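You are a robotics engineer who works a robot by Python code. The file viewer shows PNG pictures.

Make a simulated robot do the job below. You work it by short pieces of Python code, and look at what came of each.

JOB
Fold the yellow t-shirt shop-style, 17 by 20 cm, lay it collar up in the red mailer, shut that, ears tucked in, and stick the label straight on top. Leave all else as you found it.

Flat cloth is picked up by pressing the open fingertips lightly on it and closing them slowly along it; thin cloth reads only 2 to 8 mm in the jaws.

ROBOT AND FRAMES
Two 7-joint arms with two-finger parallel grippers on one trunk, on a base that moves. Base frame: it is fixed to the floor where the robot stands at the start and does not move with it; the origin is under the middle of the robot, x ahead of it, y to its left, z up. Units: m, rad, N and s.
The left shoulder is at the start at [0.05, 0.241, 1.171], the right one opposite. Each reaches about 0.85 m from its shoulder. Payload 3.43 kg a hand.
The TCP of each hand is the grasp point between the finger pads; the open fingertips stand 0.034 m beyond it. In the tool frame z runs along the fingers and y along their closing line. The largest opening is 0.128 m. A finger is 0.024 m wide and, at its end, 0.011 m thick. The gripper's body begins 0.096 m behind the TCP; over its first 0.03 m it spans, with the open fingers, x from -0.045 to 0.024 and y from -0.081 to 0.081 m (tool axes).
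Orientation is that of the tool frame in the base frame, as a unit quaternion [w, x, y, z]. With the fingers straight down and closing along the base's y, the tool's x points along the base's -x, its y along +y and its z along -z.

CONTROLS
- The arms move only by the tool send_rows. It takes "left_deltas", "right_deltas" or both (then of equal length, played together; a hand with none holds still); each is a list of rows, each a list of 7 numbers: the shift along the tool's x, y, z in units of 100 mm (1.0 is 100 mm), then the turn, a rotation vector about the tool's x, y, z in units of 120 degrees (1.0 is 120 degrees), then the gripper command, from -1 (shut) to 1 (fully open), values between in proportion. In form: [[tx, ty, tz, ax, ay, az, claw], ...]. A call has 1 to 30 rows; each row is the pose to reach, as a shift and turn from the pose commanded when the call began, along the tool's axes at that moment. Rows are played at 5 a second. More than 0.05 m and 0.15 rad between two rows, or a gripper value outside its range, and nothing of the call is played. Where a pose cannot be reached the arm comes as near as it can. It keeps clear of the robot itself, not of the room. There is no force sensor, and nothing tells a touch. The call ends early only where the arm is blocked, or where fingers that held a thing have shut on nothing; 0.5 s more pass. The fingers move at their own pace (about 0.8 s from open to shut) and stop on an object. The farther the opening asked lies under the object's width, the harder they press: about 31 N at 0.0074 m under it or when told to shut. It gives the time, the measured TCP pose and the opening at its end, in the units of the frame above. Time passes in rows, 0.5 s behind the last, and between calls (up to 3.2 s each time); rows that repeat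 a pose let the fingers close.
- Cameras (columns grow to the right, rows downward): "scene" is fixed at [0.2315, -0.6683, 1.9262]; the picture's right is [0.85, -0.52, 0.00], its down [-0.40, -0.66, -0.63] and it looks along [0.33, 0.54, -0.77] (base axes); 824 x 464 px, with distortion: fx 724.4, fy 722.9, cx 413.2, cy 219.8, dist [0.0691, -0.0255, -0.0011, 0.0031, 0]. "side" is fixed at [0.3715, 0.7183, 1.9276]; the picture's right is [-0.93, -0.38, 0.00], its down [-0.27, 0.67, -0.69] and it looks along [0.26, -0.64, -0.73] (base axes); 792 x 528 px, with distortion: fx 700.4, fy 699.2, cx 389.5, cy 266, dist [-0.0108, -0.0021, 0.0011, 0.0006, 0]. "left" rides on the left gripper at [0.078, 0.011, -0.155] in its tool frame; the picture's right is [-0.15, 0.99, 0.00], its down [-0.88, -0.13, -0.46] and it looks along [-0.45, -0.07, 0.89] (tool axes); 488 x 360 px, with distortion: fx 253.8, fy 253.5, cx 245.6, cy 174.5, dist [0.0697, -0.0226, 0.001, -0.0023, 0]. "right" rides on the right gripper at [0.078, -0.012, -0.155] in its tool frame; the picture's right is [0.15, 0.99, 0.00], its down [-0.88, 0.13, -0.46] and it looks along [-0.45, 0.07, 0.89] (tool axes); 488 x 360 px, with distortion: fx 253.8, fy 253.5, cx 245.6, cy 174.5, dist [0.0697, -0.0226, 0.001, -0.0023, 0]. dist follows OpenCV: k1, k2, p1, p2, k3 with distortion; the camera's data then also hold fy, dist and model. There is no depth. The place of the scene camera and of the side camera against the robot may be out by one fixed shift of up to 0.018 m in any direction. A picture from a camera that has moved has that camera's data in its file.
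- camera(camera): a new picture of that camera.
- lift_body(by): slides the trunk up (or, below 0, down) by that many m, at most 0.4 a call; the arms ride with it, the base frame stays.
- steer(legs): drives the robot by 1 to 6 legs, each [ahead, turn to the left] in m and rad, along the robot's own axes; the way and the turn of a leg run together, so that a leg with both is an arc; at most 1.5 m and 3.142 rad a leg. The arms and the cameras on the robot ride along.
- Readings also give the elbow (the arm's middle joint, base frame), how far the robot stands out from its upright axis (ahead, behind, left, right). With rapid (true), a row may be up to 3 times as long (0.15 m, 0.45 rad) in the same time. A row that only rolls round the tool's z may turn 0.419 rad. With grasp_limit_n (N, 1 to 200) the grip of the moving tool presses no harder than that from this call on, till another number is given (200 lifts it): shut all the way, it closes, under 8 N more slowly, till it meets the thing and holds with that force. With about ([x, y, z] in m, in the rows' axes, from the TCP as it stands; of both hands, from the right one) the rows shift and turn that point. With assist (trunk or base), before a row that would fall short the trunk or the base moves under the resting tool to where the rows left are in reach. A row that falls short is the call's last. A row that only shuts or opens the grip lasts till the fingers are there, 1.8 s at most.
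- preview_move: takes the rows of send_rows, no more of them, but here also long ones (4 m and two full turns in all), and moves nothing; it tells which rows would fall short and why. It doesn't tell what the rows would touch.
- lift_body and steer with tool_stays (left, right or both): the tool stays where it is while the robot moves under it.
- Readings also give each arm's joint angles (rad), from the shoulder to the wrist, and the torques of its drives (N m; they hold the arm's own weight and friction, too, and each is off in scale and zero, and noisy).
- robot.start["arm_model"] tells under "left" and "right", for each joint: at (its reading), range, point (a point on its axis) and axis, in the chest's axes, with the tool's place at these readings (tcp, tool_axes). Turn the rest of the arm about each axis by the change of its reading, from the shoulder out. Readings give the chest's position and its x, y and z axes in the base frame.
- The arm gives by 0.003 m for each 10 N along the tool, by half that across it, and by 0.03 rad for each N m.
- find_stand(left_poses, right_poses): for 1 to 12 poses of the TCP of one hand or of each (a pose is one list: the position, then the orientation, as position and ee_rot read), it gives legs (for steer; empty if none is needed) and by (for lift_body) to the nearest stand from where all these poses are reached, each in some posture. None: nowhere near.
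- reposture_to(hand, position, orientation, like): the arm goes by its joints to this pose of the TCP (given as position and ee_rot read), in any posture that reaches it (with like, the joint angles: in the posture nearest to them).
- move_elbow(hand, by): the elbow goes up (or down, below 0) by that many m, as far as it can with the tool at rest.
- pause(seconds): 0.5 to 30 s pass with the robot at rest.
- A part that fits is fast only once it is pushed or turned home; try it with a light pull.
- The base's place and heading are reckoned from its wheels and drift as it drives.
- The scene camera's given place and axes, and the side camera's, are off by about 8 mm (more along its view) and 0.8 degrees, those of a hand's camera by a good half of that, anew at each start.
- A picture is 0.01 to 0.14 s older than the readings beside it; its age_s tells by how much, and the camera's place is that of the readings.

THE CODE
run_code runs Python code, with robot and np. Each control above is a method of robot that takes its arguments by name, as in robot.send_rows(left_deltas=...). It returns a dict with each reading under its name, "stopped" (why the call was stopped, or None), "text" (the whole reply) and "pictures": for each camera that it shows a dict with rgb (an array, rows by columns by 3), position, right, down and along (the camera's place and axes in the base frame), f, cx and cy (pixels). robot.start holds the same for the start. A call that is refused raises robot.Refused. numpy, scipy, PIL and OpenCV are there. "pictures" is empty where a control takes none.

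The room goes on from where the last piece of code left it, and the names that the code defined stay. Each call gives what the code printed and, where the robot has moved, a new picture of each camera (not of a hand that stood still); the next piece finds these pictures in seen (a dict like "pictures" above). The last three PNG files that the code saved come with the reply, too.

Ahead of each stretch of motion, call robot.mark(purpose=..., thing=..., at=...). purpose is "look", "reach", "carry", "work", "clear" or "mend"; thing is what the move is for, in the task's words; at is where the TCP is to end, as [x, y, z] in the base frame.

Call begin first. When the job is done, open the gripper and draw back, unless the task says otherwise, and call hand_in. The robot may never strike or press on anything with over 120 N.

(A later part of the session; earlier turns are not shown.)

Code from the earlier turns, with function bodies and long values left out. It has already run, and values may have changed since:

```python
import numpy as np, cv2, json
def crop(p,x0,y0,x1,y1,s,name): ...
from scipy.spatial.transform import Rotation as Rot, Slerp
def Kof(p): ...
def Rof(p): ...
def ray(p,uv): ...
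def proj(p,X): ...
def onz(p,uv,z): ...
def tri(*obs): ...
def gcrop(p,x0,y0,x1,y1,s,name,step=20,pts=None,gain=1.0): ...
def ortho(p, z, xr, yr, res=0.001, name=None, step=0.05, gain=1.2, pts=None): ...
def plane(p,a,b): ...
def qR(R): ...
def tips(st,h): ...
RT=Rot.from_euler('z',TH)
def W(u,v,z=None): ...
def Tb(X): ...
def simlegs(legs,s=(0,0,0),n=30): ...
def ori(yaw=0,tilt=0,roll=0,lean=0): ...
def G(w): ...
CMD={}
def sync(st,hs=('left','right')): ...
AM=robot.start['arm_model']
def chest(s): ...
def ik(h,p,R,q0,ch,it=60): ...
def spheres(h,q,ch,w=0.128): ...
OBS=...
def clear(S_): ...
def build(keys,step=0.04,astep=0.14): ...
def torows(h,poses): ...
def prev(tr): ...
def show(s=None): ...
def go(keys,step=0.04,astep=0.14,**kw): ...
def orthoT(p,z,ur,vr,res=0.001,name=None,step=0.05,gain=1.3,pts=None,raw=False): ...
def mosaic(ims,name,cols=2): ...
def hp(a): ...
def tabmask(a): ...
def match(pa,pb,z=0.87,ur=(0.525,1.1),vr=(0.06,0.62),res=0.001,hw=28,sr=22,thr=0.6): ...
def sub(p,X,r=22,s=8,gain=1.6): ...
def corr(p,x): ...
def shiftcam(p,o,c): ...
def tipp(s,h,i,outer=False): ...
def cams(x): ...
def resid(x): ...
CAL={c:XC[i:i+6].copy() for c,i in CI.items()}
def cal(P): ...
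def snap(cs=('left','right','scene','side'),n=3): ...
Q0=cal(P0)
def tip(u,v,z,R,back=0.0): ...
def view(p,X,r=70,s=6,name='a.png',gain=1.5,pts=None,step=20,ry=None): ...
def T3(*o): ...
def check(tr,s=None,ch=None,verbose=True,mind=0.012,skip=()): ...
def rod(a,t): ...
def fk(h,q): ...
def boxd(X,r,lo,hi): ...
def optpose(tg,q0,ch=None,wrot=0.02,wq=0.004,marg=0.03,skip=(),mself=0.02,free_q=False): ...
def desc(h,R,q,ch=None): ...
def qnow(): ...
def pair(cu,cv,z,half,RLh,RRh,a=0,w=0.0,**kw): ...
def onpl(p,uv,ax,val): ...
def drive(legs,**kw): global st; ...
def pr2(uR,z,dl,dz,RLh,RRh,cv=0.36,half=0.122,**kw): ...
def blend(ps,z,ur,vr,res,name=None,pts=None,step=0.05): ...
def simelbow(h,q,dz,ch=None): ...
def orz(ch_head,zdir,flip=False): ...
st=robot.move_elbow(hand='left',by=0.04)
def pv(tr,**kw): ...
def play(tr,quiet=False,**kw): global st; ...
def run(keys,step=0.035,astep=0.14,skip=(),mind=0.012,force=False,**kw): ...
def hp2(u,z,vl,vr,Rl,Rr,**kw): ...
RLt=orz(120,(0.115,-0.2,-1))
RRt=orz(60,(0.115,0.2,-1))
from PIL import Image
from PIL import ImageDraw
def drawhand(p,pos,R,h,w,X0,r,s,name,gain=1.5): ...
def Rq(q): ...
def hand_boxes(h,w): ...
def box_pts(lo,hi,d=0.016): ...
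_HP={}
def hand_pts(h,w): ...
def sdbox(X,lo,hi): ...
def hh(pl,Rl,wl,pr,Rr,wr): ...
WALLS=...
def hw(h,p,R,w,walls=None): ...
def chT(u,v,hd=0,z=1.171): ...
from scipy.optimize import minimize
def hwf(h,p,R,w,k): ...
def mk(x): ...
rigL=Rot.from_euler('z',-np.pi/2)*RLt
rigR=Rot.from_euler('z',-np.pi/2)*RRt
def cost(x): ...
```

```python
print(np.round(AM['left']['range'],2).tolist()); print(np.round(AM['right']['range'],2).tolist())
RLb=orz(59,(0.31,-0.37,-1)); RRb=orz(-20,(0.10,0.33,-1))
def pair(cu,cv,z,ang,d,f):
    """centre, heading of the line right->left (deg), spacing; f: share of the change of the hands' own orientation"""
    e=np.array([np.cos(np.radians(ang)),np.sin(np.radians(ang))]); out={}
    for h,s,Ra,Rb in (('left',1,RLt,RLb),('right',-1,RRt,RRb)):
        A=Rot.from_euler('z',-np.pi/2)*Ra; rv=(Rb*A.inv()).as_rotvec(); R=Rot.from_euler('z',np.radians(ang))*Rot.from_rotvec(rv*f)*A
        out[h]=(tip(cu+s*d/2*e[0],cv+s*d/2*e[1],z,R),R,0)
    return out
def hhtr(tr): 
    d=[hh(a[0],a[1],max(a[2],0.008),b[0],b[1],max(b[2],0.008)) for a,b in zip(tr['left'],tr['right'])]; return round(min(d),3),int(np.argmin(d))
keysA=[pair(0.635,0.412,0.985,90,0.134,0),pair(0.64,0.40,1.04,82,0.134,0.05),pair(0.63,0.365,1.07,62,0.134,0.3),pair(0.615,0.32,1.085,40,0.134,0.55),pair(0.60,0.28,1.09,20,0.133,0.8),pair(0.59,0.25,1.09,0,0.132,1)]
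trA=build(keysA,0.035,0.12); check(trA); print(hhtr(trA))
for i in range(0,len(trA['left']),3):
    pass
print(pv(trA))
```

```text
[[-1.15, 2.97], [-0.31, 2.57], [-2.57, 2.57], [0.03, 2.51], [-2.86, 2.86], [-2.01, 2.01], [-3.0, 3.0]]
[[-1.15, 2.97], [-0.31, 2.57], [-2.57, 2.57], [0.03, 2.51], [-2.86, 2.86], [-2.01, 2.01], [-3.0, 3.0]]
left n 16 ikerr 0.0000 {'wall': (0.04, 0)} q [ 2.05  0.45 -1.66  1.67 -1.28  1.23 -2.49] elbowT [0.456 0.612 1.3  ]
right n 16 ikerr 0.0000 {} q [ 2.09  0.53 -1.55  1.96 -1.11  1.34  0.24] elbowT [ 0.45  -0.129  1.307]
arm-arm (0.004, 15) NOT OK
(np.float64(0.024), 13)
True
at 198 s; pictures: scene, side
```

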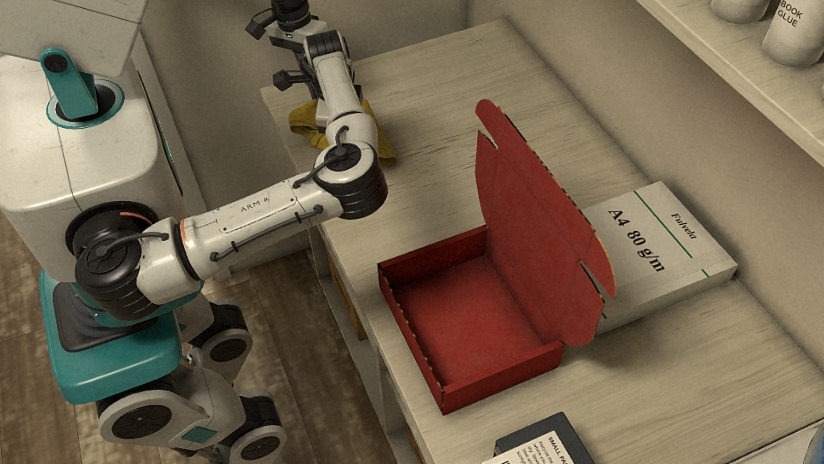

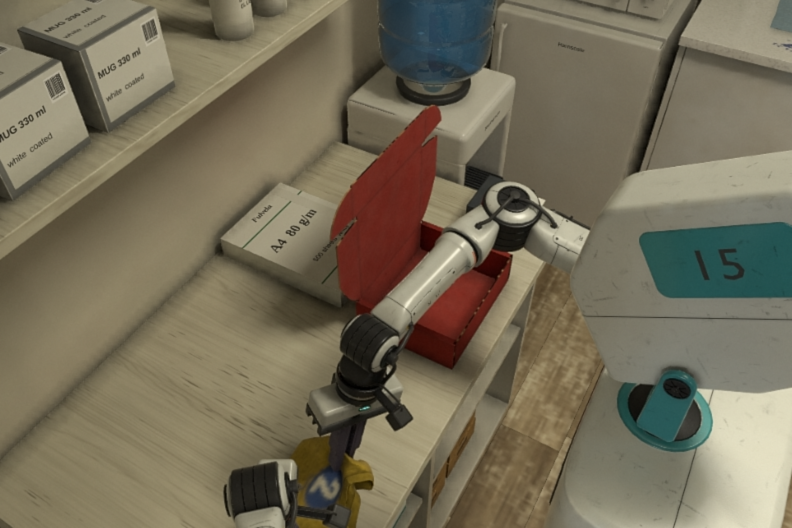

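```python
def endq(tr,q0,ch):
    q={}
    for h in q0:
        q[h]=np.array(q0[h])
        for p,R,w in tr.get(h,[]): q[h],e=ik(h,p,R,q[h],ch)
    return q
def fake(q,ch):
    return {'left_joint angles':q['left'],'right_joint angles':q['right'],'chest position':ch[0],'chest axes':ch[1].T}
q0={h:np.array(st[h+'_joint angles']) for h in ('left','right')}
qA=endq(trA,q0,chest(st))
sv=dict(CMD)
for ur,vr in ((0.19,-0.08),(0.21,-0.08)):
    ch2=chT(ur,vr)
    k0=pair(0.59+ur-0.155,vr,1.09,0,0.132,1); CMD['left']=k0['left']; CMD['right']=k0['right']
    trB=build([pair(0.667,-0.12,1.06,0,0.132,1),pair(0.667,-0.13,0.99,0,0.132,1),pair(0.667,-0.075,0.94,0,0.132,1),pair(0.667,-0.045,0.875,0,0.132,1)])
    check(trB,s=fake(qA,ch2),ch=ch2,skip=('box','table'))
CMD.update(sv)
# drive
c0=Tb(chest(st)[0]); h0=np.arctan2(*Tb(chest(st)[1][:,0])[[1,0]]); print(c0,h0)
Sl=np.vstack([spheres(h,qA[h],(np.zeros(3),np.eye(3))) for h in qA]); Sl[:,2]+=1.171
foot=np.array([[.22,.27],[.22,-.27],[-.28,.25],[-.28,-.25]])
def evald(legs,full=False):
    Pth=simlegs(legs,(c0[0],c0[1],h0),10); m={'tab':9,'lid':9,'wall':9}
    for x,y,h in Pth:
        M=np.array([[np.cos(h),-np.sin(h)],[np.sin(h),np.cos(h)]]); F=foot@M.T+[x,y]; X=np.c_[Sl[:,:2]@M.T+[x,y],Sl[:,2]]
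        m['tab']=min(m['tab'],0.517-F[:,0].max()); m['lid']=min(m['lid'],(sdbox(X,*OBS['lid'])-Sl[:,3]).min()); m['wall']=min(m['wall'],0.84-(X[:,1]+Sl[:,3]).max())
    return Pth,m
for n in (2,3):
  for x0 in ([-0.2,-0.3,0.2,-0.6,0.2,0.9],[-0.3,0.8,-0.1,-0.8,0.4,0],[-0.1,-0.8,0.3,0,0.15,0.8]):
    def f(x):
        L=x.reshape(-1,2); Pth,m=evald(L); e=Pth[-1]-[0.195,-0.08,0]
        return np.sqrt(L[:,0]**2+(0.3*L[:,1])**2).sum()+3000*(e[0]**2+e[1]**2+0.1*e[2]**2)+3000*(max(0,0.035-m['tab'])**2+max(0,0.04-m['lid'])**2+max(0,0.05-m['wall'])**2)
    r=minimize(f,np.array(x0[:2*n] if n==3 else x0[:2]+x0[4:]),method='BFGS',options={'maxiter':60})
    Pth,m=evald(r.x.reshape(-1,2)); print(round(r.fun,3),r.x.round(3),Pth[-1].round(3),{k:round(v,3) for k,v in m.items()},Pth[:,0].min().round(2))
```

```text
left n 8 ikerr 0.0000 {'lid': (-0.012, 7)} q [ 1.71  0.51 -1.92  1.68 -1.63  0.85 -2.51] elbowT [0.517 0.297 1.203]
right n 8 ikerr 0.0000 {} q [ 1.7   0.38 -1.84  1.9  -1.61  1.    0.3 ] elbowT [ 0.533 -0.418  1.204]
arm-arm (0.004, 0) NOT OK
left n 8 ikerr 0.0000 {'lid': (-0.012, 7)} q [ 1.73  0.54 -1.94  1.77 -1.67  0.84 -2.43] elbowT [0.534 0.304 1.208]
right n 8 ikerr 0.0000 {} q [ 1.71  0.38 -1.85  1.97 -1.64  0.99  0.38] elbowT [ 0.553 -0.419  1.207]
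arm-arm (0.004, 0) NOT OK
[0.1545 0.2496 1.1699] 0.012324623328438354
2.373 [-0.223 -2.952  0.71   2.944] [ 0.188 -0.08   0.004] {'tab': np.float64(0.034), 'lid': np.float64(0.032), 'wall': np.float64(0.065)} -0.05
3.782 [-0.864  3.231  0.342 -3.282] [ 0.179 -0.078 -0.039] {'tab': np.float64(0.028), 'lid': np.float64(0.038), 'wall': np.float64(0.106)} -0.11
2.373 [-0.223 -2.952  0.71   2.944] [ 0.188 -0.08   0.004] {'tab': np.float64(0.034), 'lid': np.float64(0.032), 'wall': np.float64(0.065)} -0.05
1.541 [-0.202 -0.986  0.381 -0.482  0.108  1.461] [ 0.188 -0.08   0.006] {'tab': np.float64(0.035), 'lid': np.float64(0.033), 'wall': np.float64(0.199)} -0.02
1.648 [-0.121  1.484 -0.419 -0.704  0.315 -0.787] [ 0.188 -0.08   0.005] {'tab': np.float64(0.072), 'lid': np.float64(0.033), 'wall': np.float64(0.076)} -0.1
1.539 [-0.184 -1.042  0.369 -0.452  0.11   1.488] [ 0.188 -0.08   0.006] {'tab': np.float64(0.035), 'lid': np.float64(0.033), 'wall': np.float64(0.201)} 0.0
at 198 s; pictures: none, as the robot has not moved
```

```python
for uv,z in (((700,265),0),((627,240),0),((580,232),0),((500,130),1.0),((515,80),1.0)):
    print(uv,Tb(onz(Q0['side'],uv,z)).round(2))
robot.mark(purpose='carry',thing='yellow t-shirt',at=[float(x) for x in keysA[-1]['right'][0]])
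play(trA)
P=snap(['scene','side','right','left'],3)
view(P['side'],W(0.59,0.25,1.03),80,6,'a.png'); view(P['scene'],W(0.59,0.25,1.03),80,6,'b.png')
```

```text
(700, 265) [ 0.18 -1.41  0.  ]
(627, 240) [ 0.46 -1.41  0.  ]
(580, 232) [ 0.64 -1.36  0.  ]
(500, 130) [ 0.72 -0.49  1.  ]
(515, 80) [ 0.77 -0.7   1.  ]
left T [0.6458 0.2611 1.1205] err [-0.0007 -0.0002 -0.0001] rot 0.003 w 0.0062 elbowT [0.456 0.612 1.3  ] q [ 2.05  0.45 -1.66  1.67 -1.28  1.23 -2.49]
right T [0.5209 0.2396 1.1216] err [ 0.0001  0.0002 -0.0005] rot 0.003 w 0.0076 elbowT [ 0.451 -0.128  1.306] q [ 2.08  0.53 -1.54  1.96 -1.12  1.34  0.25]
t 201.2 chestT [0.155 0.25  1.17 ] stopped None
at 202 s; pictures: scene, right, left, side, a.png, b.png
```

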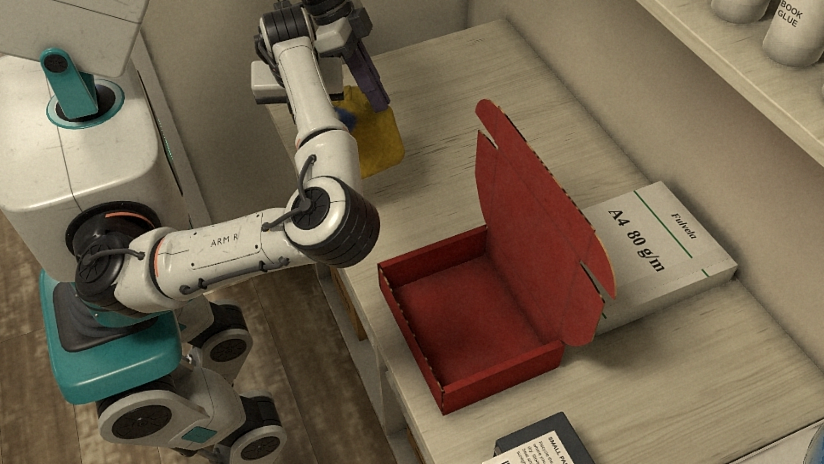

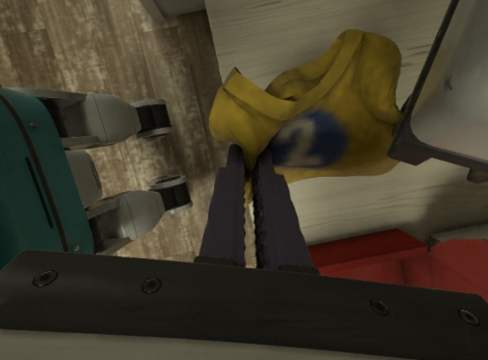

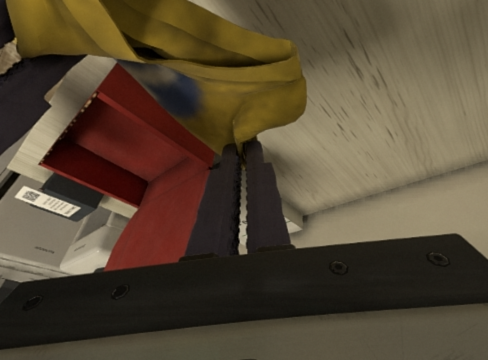

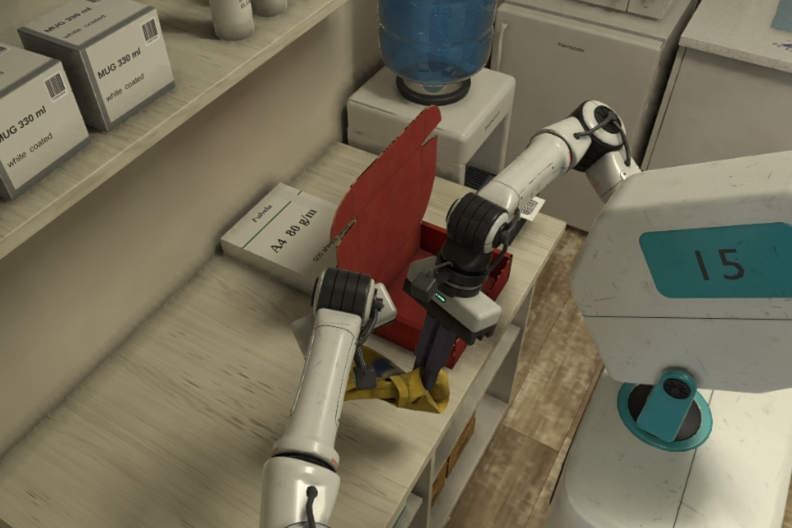

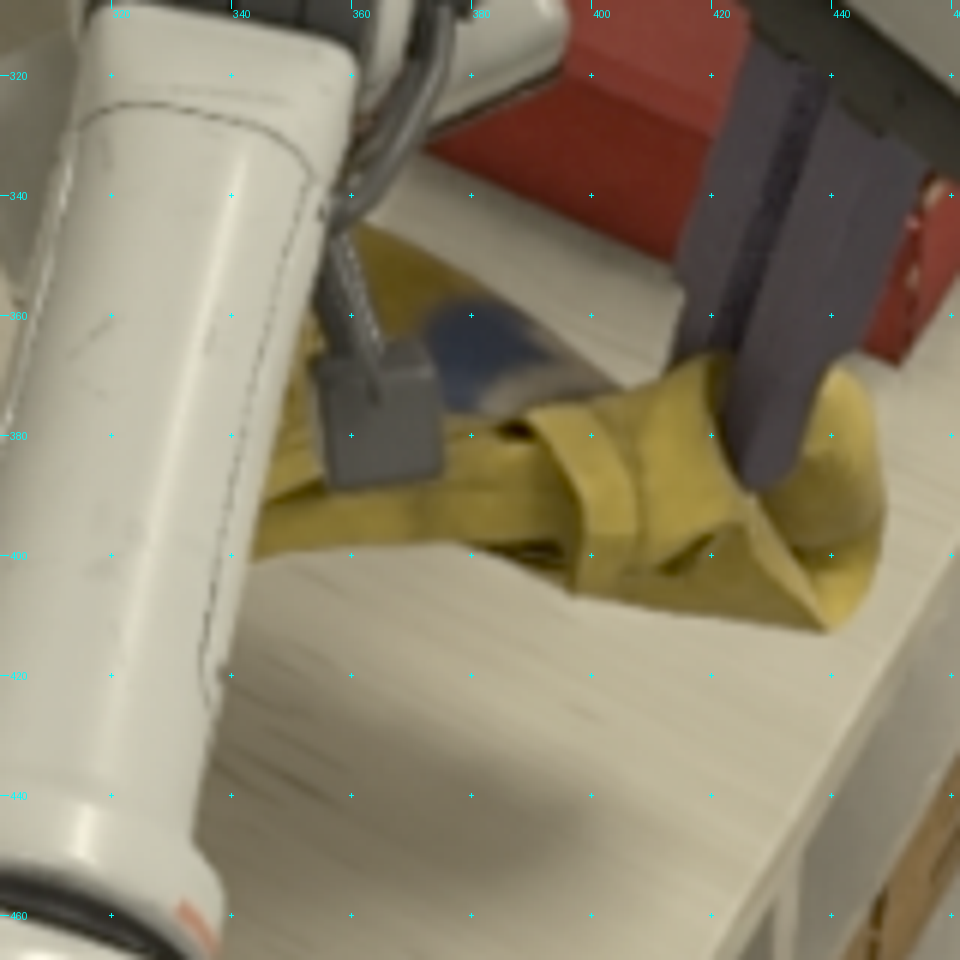

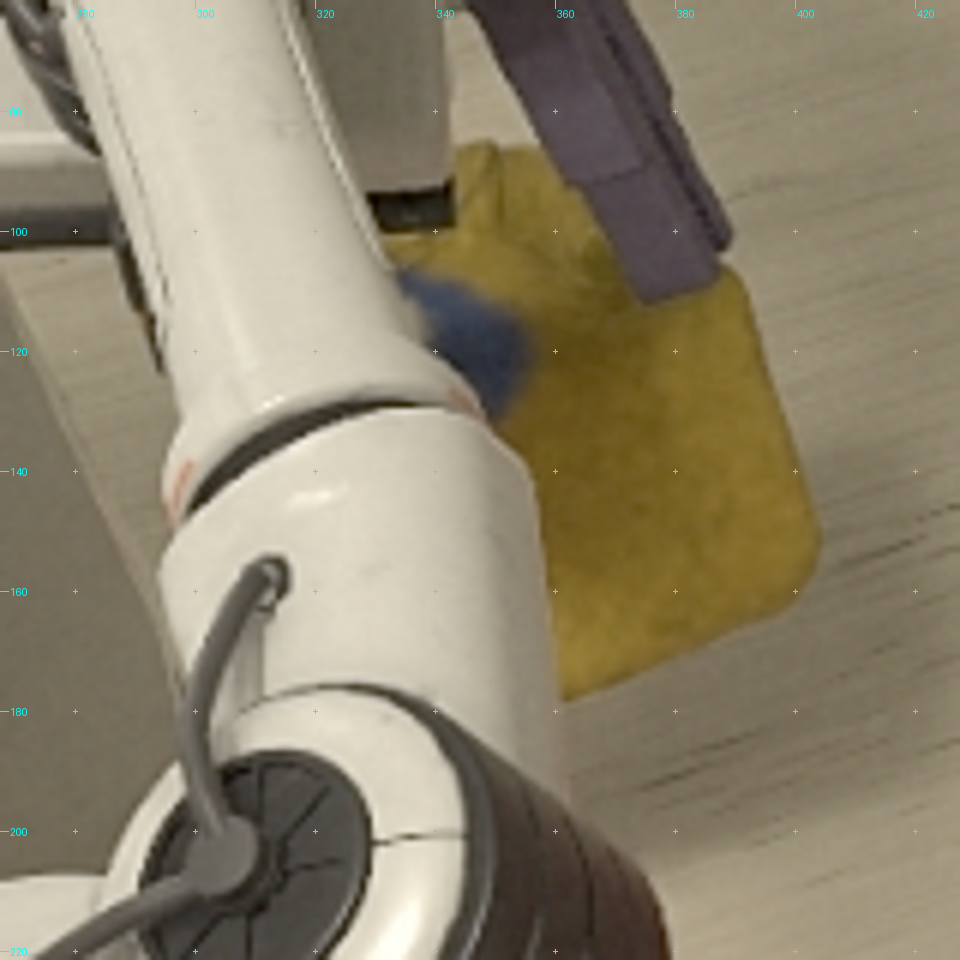

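```python
for z in (0.96,0.98,1.0,1.02,1.04):
    X=Tb(onz(P['scene'],(403,159),z)); print(z,X.round(3),np.linalg.norm(X-[0.656,0.25,1.09]).round(3), Tb(onz(P['scene'],(362,178),z)).round(3))
for uv in ((170,105),(170,132),(190,182),(190,207)): print((Tb(onz(P['right'],uv,0.1))-[0.155,0.25,0]).round(3))
for c in ['right','left']:
    im=Image.fromarray(np.clip(P[c]['rgb']*1.5,0,255).astype(np.uint8))
    im=im.resize((im.width*2,im.height*2),Image.LANCZOS); im.save(f'{c}.png')
PA=P
```

```text
0.96 [0.686 0.235 0.96 ] 0.134 [0.6   0.223 0.96 ]
0.98 [0.679 0.217 0.98 ] 0.117 [0.594 0.205 0.98 ]
1.0 [0.671 0.2   1.   ] 0.104 [0.589 0.188 1.   ]
1.02 [0.664 0.182 1.02 ] 0.098 [0.583 0.17  1.02 ]
1.04 [0.657 0.164 1.04 ] 0.1 [0.578 0.153 1.04 ]
[0.108 0.222 0.1  ]
[0.078 0.108 0.1  ]
[ 0.11  -0.135  0.1  ]
[ 0.082 -0.252  0.1  ]
at 202 s; pictures: right.png, left.png
```

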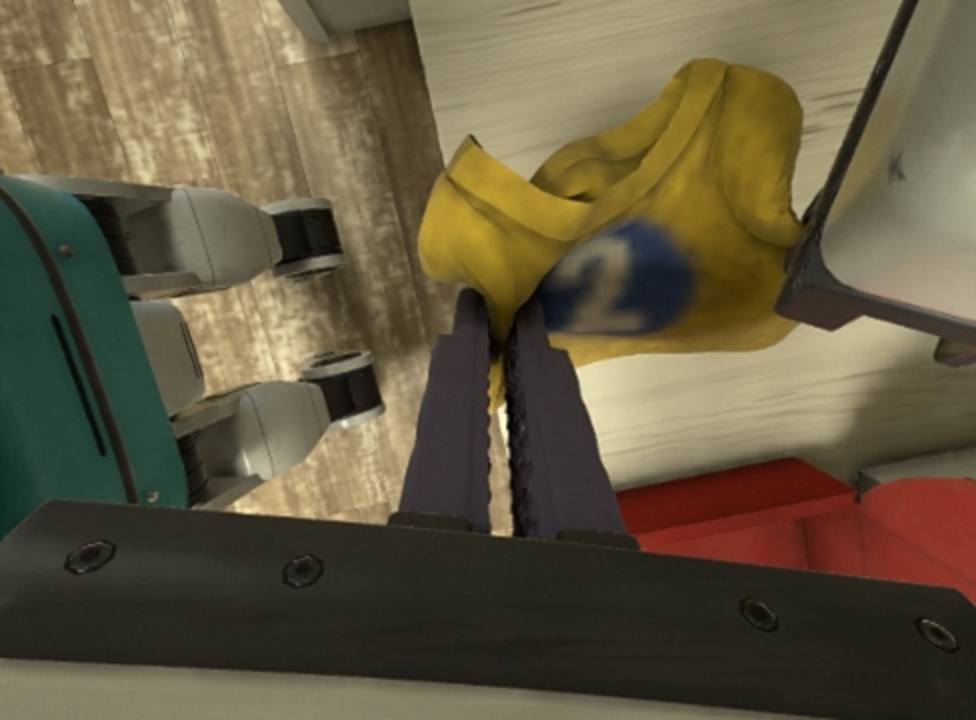

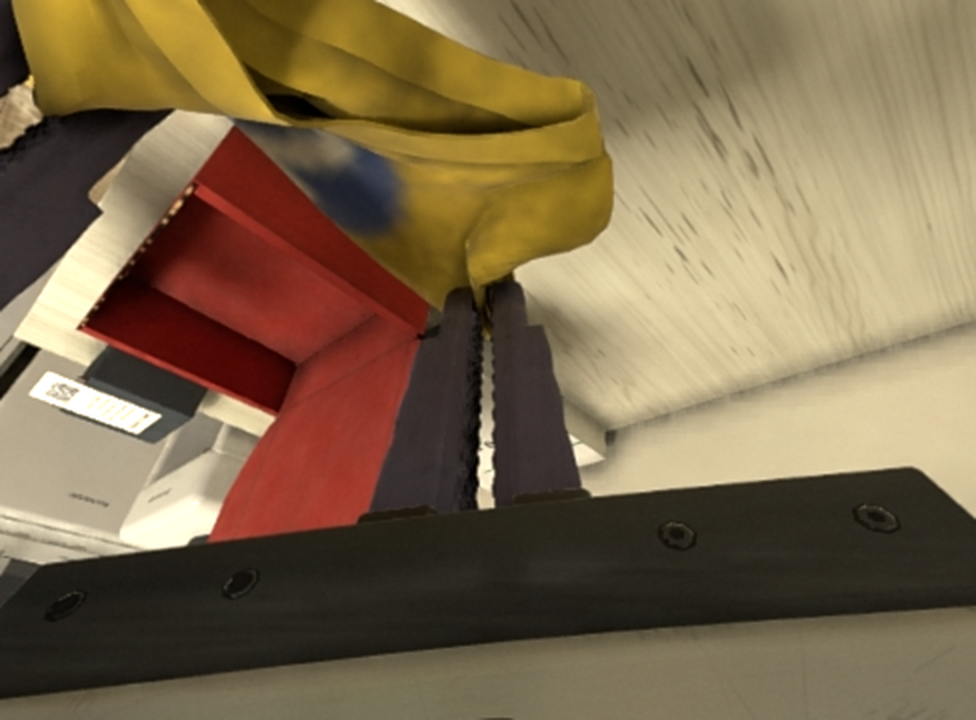

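```python
legs=[[-0.17,-1.0],[0.385,-0.40],[0.10,1.388]]
c0=Tb(chest(st)[0]); h0=np.arctan2(*Tb(chest(st)[1][:,0])[[1,0]])
foot=np.array([[.18,.27],[.18,-.27],[-.28,.25],[-.28,-.25]])
def f(x):
    L=x.reshape(-1,2); Pth,m=evald(L); e=Pth[-1]-[0.19,-0.078,0]
    return np.sqrt(L[:,0]**2+(0.3*L[:,1])**2).sum()+3e4*(e[0]**2+e[1]**2+0.1*e[2]**2)+3000*(max(0,0.075-m['tab'])**2+max(0,0.03-m['lid'])**2)
r=minimize(f,np.ravel(legs),method='BFGS',options={'maxiter':80}); legs=r.x.reshape(-1,2)
Pth,m=evald(legs); print(legs.round(3),Pth[-1].round(3),m)
if m['tab']>0.05 and m['lid']>0.02 and abs(legs).max()<1.7:
    robot.mark(purpose='carry',thing='yellow t-shirt',at=[float(x) for x in W(0.556,-0.088,1.12)])
    drive(legs); print(st['text'][:200])
    print(np.arctan2(*Tb(chest(st)[1][:,0])[[1,0]]))
```

```text
[[-0.199 -1.017]
 [ 0.354 -0.492]
 [ 0.139  1.496]] [ 0.19  -0.078 -0.   ] {'tab': np.float64(0.07487066547541582), 'lid': np.float64(0.0301159992274559), 'wall': np.float64(0.19977765043700269)}
left T [ 0.6752 -0.0768  1.1199] err [0. 0. 0.] rot 0.000 w 0.0058 elbowT [0.488 0.275 1.3  ] q [ 2.05  0.45 -1.66  1.67 -1.28  1.23 -2.48]
right T [ 0.5498 -0.0971  1.1212] err [0. 0. 0.] rot 0.000 w 0.0068 elbowT [ 0.478 -0.465  1.306] q [ 2.08  0.53 -1.54  1.96 -1.12  1.34  0.25]
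t 210.5 chestT [ 0.184 -0.085  1.17 ] stopped None
time: 210.5
left_position: [0.6594, -0.1643, 1.1199]
left_ee_rot: [0.176, 0.336, 0.915, -0.137]
left_grip_width: 0.0058
left_joint angles: [2.046, 0.452, -1.656, 1.67, -1.285, 1.227, -2.482]
left_join
0.005167904807104248
at 211 s; pictures: scene, right, left, side
```

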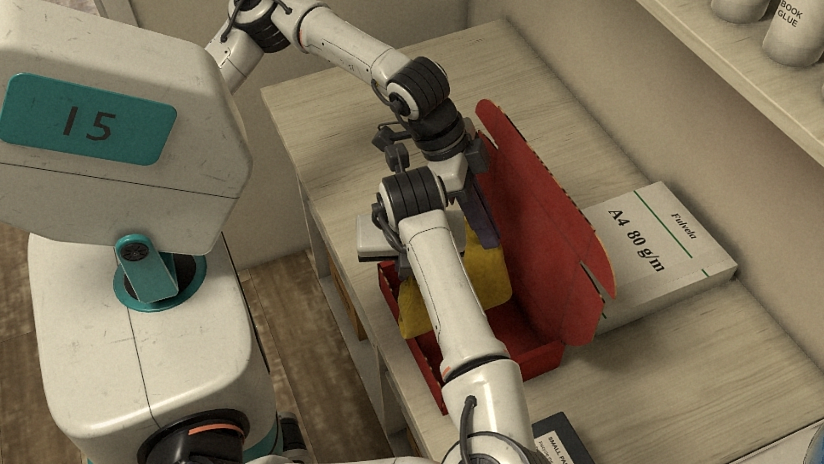

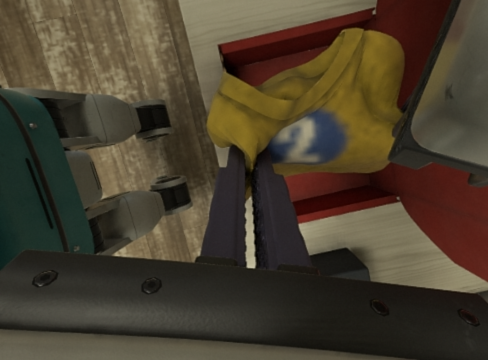

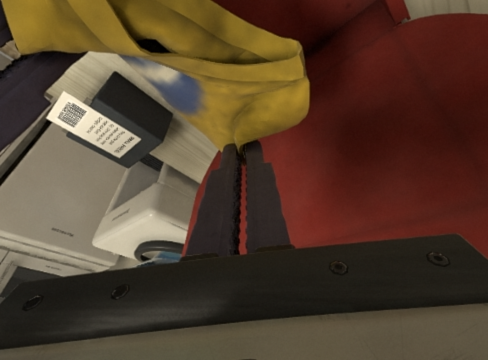

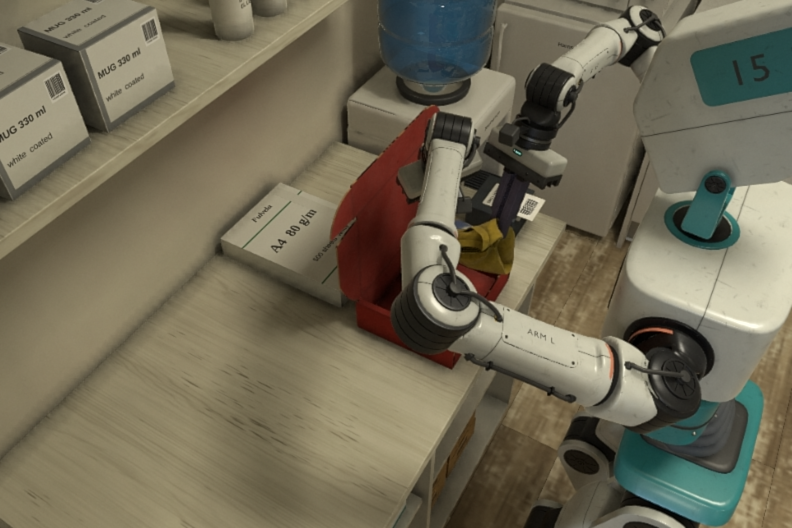

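```python
P=snap(['scene','side','right','left'],4); PB=P
def overlay(p,lines,name,crop=None,s=2,gain=1.4,grid=20):
    H,Wd=p['rgb'].shape[:2]; x0,y0,x1,y1=crop or (0,0,Wd,H)
    a=(255*(np.clip(p['rgb'][y0:y1,x0:x1],0,255)/255.)**(1/gain)).astype(np.uint8)
    im=Image.fromarray(a).resize(((x1-x0)*s,(y1-y0)*s),Image.BICUBIC); d=ImageDraw.Draw(im)
    for L in lines:
        L=np.array(L,float); X=np.vstack([np.linspace(a,b,8) for a,b in zip(L[:-1],L[1:])]); Xb=np.array([W(*x) for x in X])
        Y=(Xb-p['position'])@Rof(p).T; ok=(Y[:,2]>0.02)&(np.hypot(Y[:,0],Y[:,1])<1.35*Y[:,2])
        U=(proj(p,Xb)-[x0,y0]+.5)*s
        for i in range(len(U)-1):
            if ok[i] and ok[i+1]: d.line([tuple(U[i]),tuple(U[i+1])],fill=(0,255,255))
    if grid:
        for x in range((x0//grid+1)*grid,x1,grid): X=(x-x0+.5)*s; d.line([X,0,X,8],fill=(0,255,0)); d.text((X+2,8),str(x),fill=(0,255,0))
        for y in range((y0//grid+1)*grid,y1,grid): Y=(y-y0+.5)*s; d.line([0,Y,8,Y],fill=(0,255,0)); d.text((10,Y-5),str(y),fill=(0,255,0))
    im.save(name)
def rect(u0,u1,v0,v1,z): return [(u0,v0,z),(u1,v0,z),(u1,v1,z),(u0,v1,z),(u0,v0,z)]
BL=[rect(0.558,0.763,-0.207,0.054,0.933),rect(0.561,0.760,-0.195,0.042,0.933),rect(0.561,0.760,-0.195,0.042,0.863),[(0.517,-0.45,0.86),(0.517,0.3,0.86)]]
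overlay(P['right'],BL,'a.png',(170,0,488,290),4)
drawhand(P['scene'],np.array(st['left_position']),Rq(st['left_ee_rot']),'left',st['left_grip_width'],None,90,5,'b.png')
drawhand(P['side'],np.array(st['right_position']),Rq(st['right_ee_rot']),'right',st['right_grip_width'],None,90,5,'c.png')
print(CAL)
```

```text
{'left': array([ 0.0023, -0.0016,  0.0044,  0.0005, -0.0009, -0.0022]), 'right': array([-0.0018, -0.0063,  0.0069,  0.0014,  0.0018,  0.0065]), 'scene': array([ 0.0118, -0.0089,  0.007 , -0.0036, -0.0054,  0.0135]), 'side': array([-0.0012,  0.001 ,  0.0009,  0.0031, -0.0078,  0.0043])}
at 211 s; pictures: a.png, b.png, c.png
```

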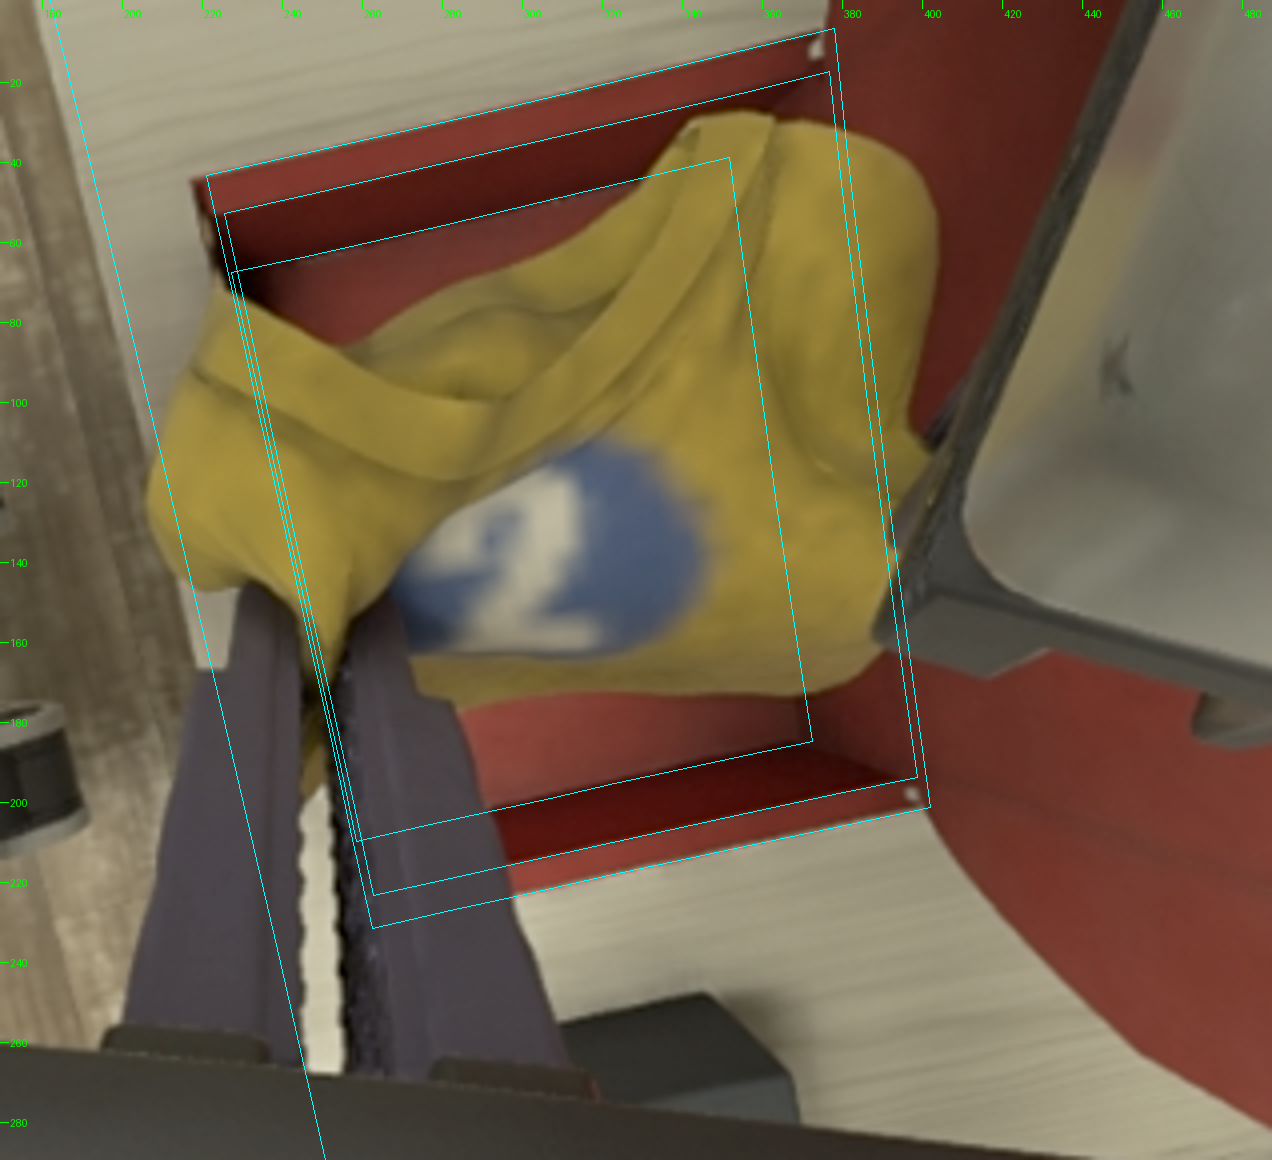

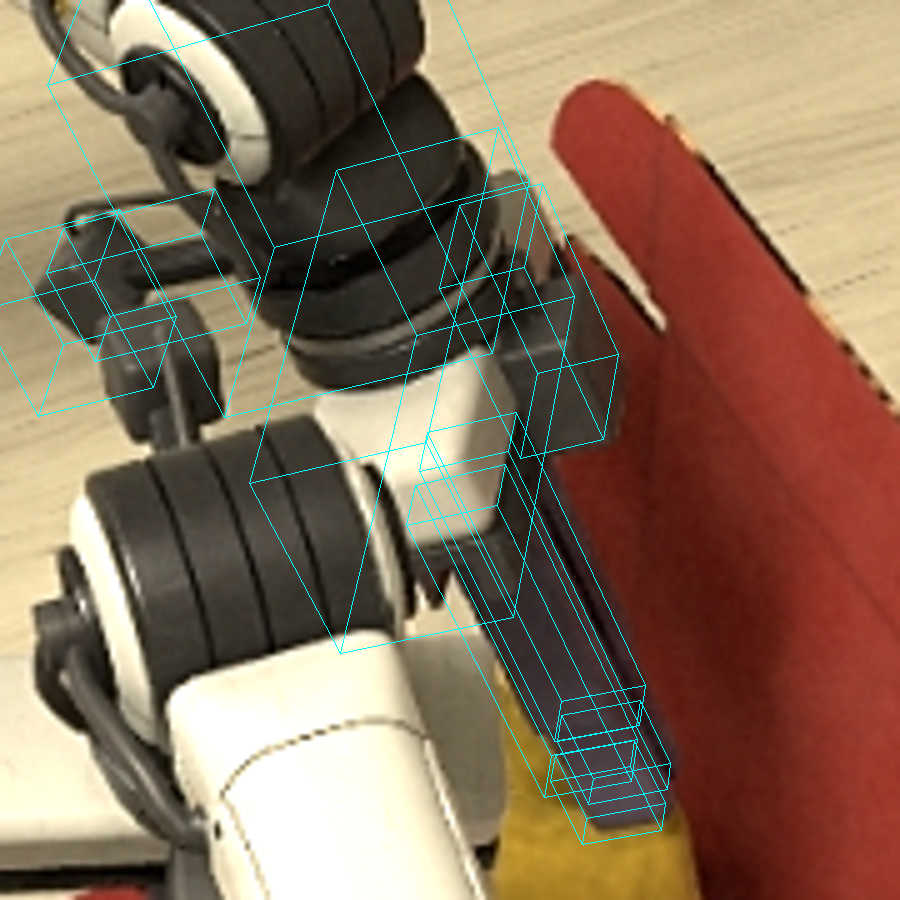

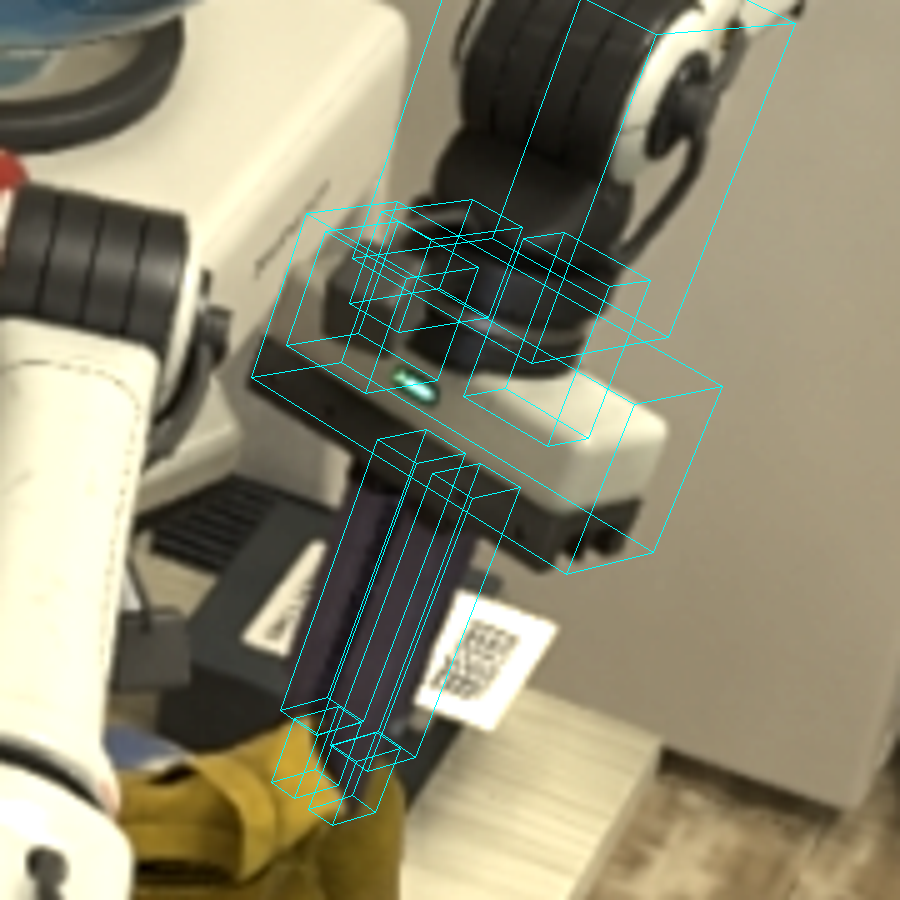

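```python
DRIFT=W(-0.0037,0,0)
def cal(P):
    o={c:corr(p,CAL[c]) for c,p in P.items() if c in CAL}
    for c in ('scene','side'):
        if c in o: o[c]=dict(o[c]); o[c]['position']=np.array(o[c]['position'])+DRIFT
    return o
P=snap(['scene','side','right','left'],4); PB=P
WALLS={'lid':((0.7555,-0.27,0.86),(0.80,0.112,1.215)),'front':((0.553,-0.207,0.86),(0.558,0.054,0.934)),'lw':((0.554,0.042,0.86),(0.759,0.054,0.934)),'rw':((0.554,-0.207,0.86),(0.759,-0.195,0.934))}
gcrop(P['scene'],370,190,540,360,6,'a.png',gain=1.6)
gcrop(P['side'],420,180,550,310,7,'b.png',gain=1.6)
print(T3((P['scene'],(510,299)),(P['right'],(378,171))))
print(T3((P['scene'],(403,338)),(P['right'],(246,198))))
for h in ('left','right'): print(h,Tb(CMD[h][0]+CMD[h][1].apply([0,0,.034])).round(4))
```

```text
(array([ 0.6964, -0.1382,  1.004 ]), [0.0018, 0.0018])
(array([ 0.5344, -0.1335,  0.9989]), [0.0121, 0.0121])
left [ 0.6846 -0.0882  1.0893]
right [ 0.5531 -0.0866  1.089 ]
at 211 s; pictures: a.png, b.png
```

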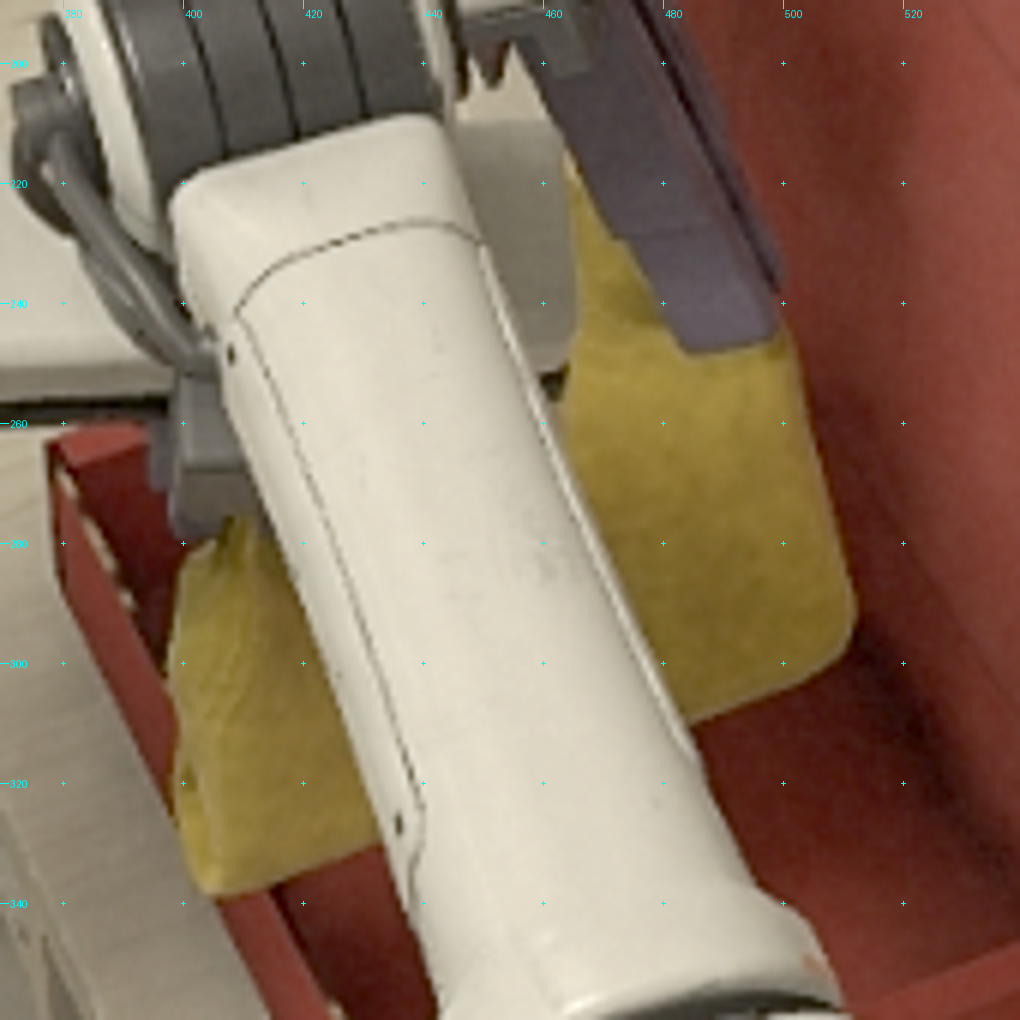

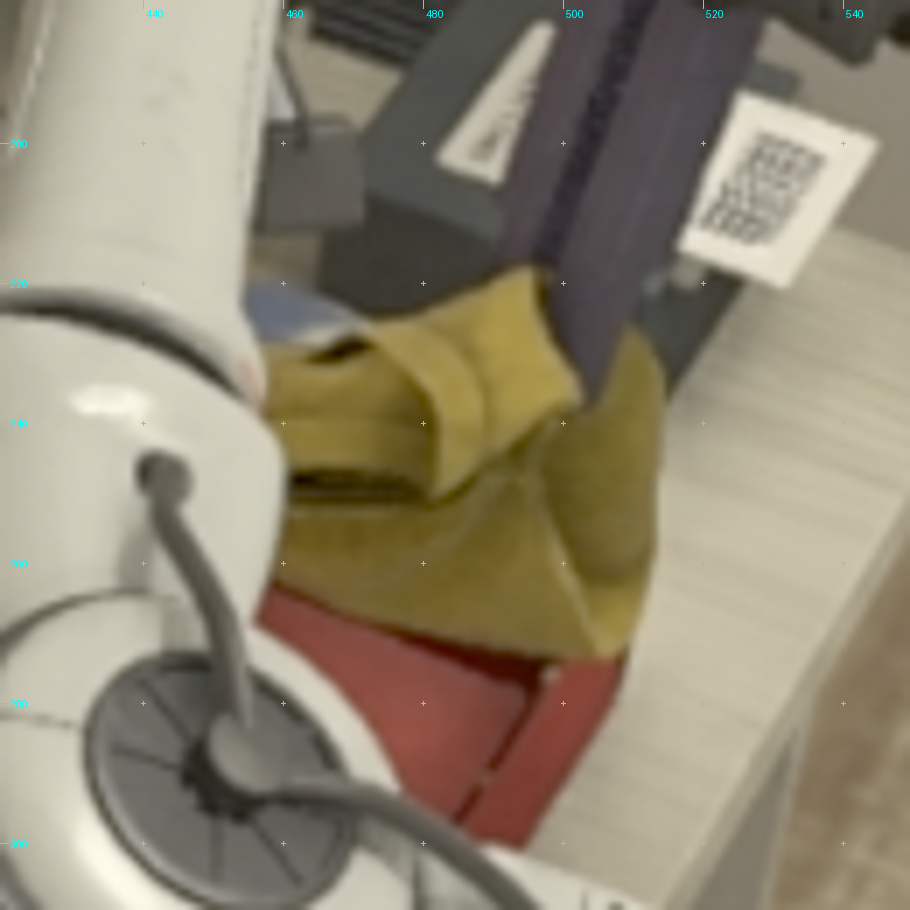

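```python
for a,b in (((404,338),(507,272)),((404,338),(503,273)),((398,322),(510,266)),((399,285),(511,228))):
    print(a,b,T3((P['scene'],a),(P['side'],b)))
pts=[Tb(onz(P['scene'],(404,338),z)) for z in (0.95,0.97,0.99,1.01)]; print(np.round(pts,3))
gcrop(P['side'],420,180,550,310,7,'b.png',gain=1.6,pts=[W(*x) for x in pts])
pts2=[Tb(onz(P['scene'],(511,297),z)) for z in (0.95,0.97,0.99,1.01)]; print(np.round(pts2,3))
gcrop(P['right'],190,10,430,230,4,'a.png',gain=1.6,pts=[W(*x) for x in pts+pts2])
```

```text
(404, 338) (507, 272) (array([ 0.5308, -0.1172,  0.9733]), [0.0014, 0.0014])
(404, 338) (503, 273) (array([ 0.5345, -0.1145,  0.9692]), [0.0042, 0.0042])
(398, 322) (510, 266) (array([ 0.5253, -0.1057,  1.004 ]), [0.0003, 0.0003])
(399, 285) (511, 228) (array([ 0.5324, -0.1038,  1.0959]), [0.0015, 0.0015])
[[ 0.534 -0.105  0.95 ]
 [ 0.53  -0.116  0.97 ]
 [ 0.526 -0.126  0.99 ]
 [ 0.522 -0.137  1.01 ]]
[[ 0.719 -0.108  0.95 ]
 [ 0.711 -0.118  0.97 ]
 [ 0.703 -0.129  0.99 ]
 [ 0.695 -0.14   1.01 ]]
at 211 s; pictures: b.png, a.png
```

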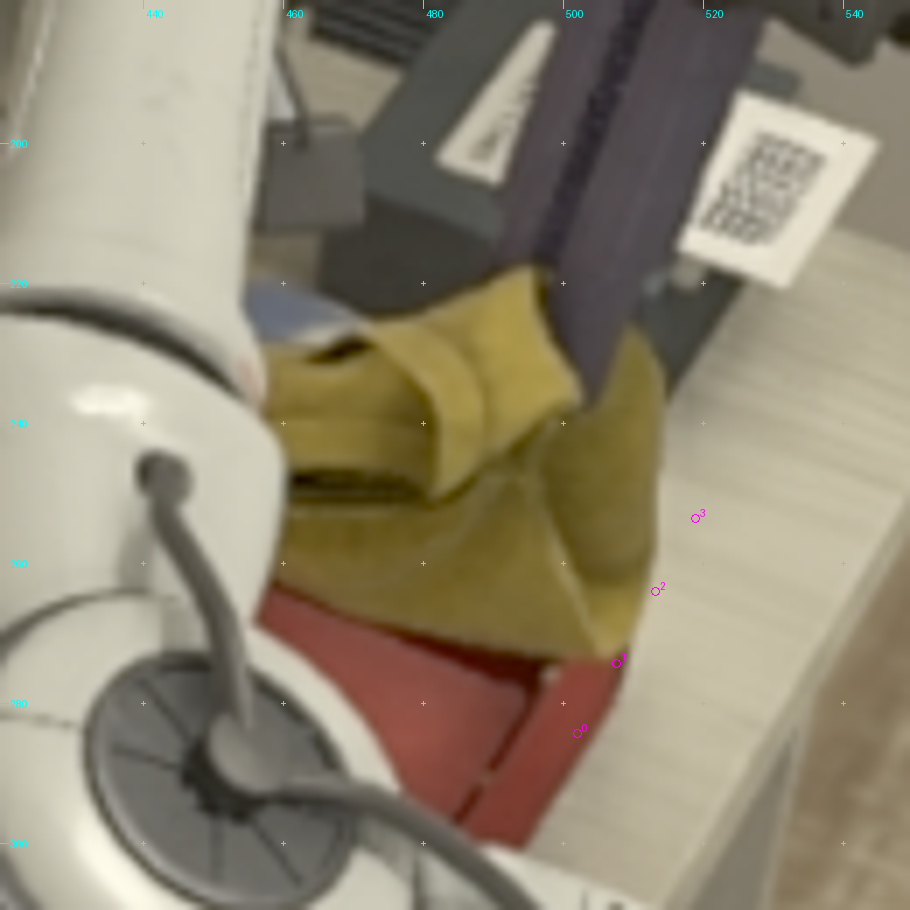

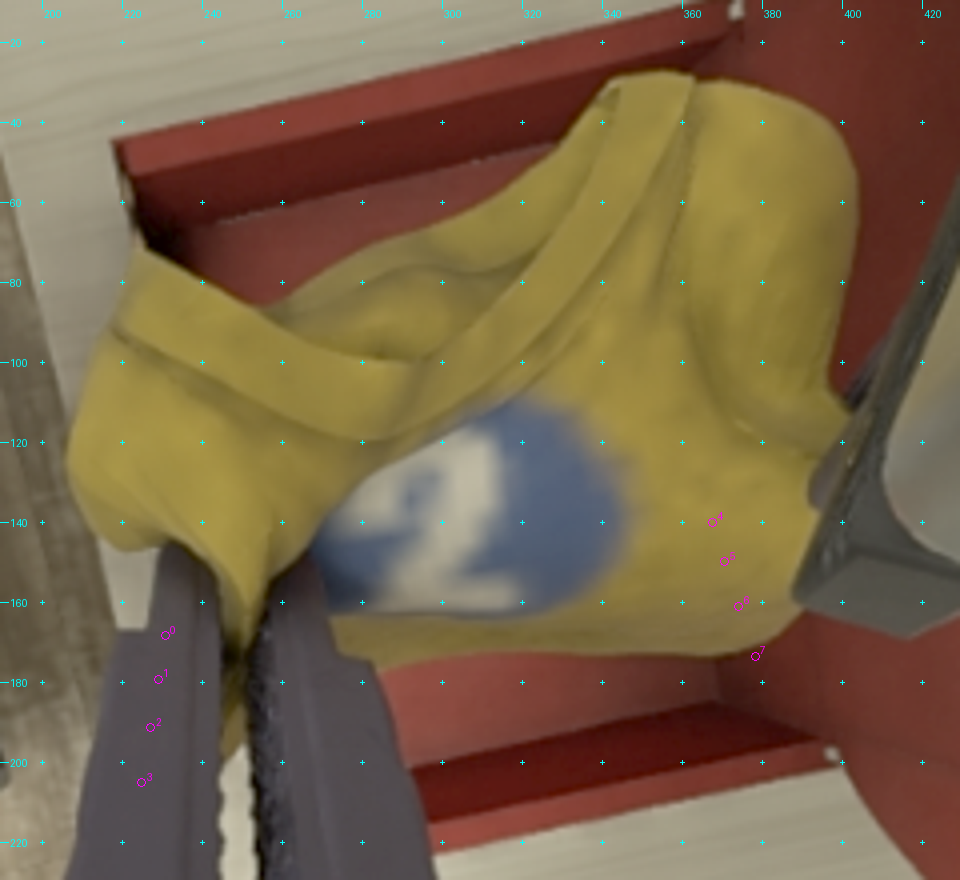

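```python
UL,UR=0.7245,0.5925
def cost(x):
    RL,RR=mk(x); pl=tip(UL,-0.05,0.875,RL); pr=tip(UR,-0.05,0.875,RR)
    c=(RL*RLb.inv()).magnitude()**2+(RR*RRb.inv()).magnitude()**2
    c+=3e4*(max(0,0.008-hwf('left',pl,RL,0.008,'lid'))**2+max(0,0.007-hwf('right',pr,RR,0.008,'front'))**2+max(0,0.025-hh(pl,RL,0.008,pr,RR,0.008))**2)
    return c
r=minimize(cost,[59/57.3,0.29,-0.37,-20/57.3,0.05,0.35],method='Nelder-Mead',options={'maxfev':500,'xatol':0.003,'fatol':0.0005})
RLc,RRc=mk(r.x); pl=tip(UL,-0.05,0.875,RLc); pr=tip(UR,-0.05,0.875,RRc)
print(round(r.fun,3),(r.x*[57.3,1,1,57.3,1,1]).round(2),hw('left',pl,RLc,0.008),hw('right',pr,RRc,0.008),round(hh(pl,RLc,0.008,pr,RRc,0.008),3))
def pr2(v,z,du=0,**k): return dict({'left':(tip(UL+du,v,z,RLc),RLc,0),'right':(tip(UR+du,v,z,RRc),RRc,0)},**k)
def wtr(tr,walls=None):
    for h in tr:
        D=[hw(h,p,R,max(w,0.008),walls) for p,R,w in tr[h]]; print(h,{k:(min(d[k] for d in D),int(np.argmin([d[k] for d in D]))) for k in D[0]})
keysB=[pr2(-0.125,1.078,-0.008,n=3),pr2(-0.148,1.05,n=2),pr2(-0.149,1.01,n=2),pr2(-0.149,0.982,n=2),pr2(-0.127,0.969,n=2),pr2(-0.102,0.950,n=2)]
trB=build(keysB); check(trB,skip=('box','table','lid')); wtr(trB); print(hhtr(trB),pv(trB))
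trB2=build(keysB+[pr2(-0.08,0.925),pr2(-0.051,0.877)]); print(pv(trB2)); wtr(trB2)
```

```text
0.002 [ 58.94   0.29  -0.38 -19.98   0.05   0.34] {'lid': 0.008, 'front': 0.073, 'lw': 0.039, 'rw': 0.127} {'lid': 0.097, 'front': 0.007, 'lw': 0.076, 'rw': 0.078} 0.025
left n 13 ikerr 0.0000 {} q [ 1.82  0.38 -1.82  1.6  -1.48  0.98 -2.5 ] elbowT [0.519 0.256 1.236]
right n 13 ikerr 0.0000 {} q [ 1.8   0.58 -1.72  1.96 -1.38  1.15  0.13] elbowT [ 0.499 -0.478  1.228]
arm-arm (0.003, 12) NOT OK
left {'lid': (0.008, 4), 'front': (0.143, 12), 'lw': (0.116, 12), 'rw': (0.06, 8)}
right {'lid': (0.097, 4), 'front': (0.021, 12), 'lw': (0.13, 12), 'rw': (0.053, 8)}
(np.float64(0.024), 0) True
True
left {'lid': (0.008, 4), 'front': (0.075, 15), 'lw': (0.041, 15), 'rw': (0.06, 8)}
right {'lid': (0.097, 4), 'front': (0.008, 15), 'lw': (0.077, 15), 'rw': (0.053, 8)}
at 211 s; pictures: scene, side
```

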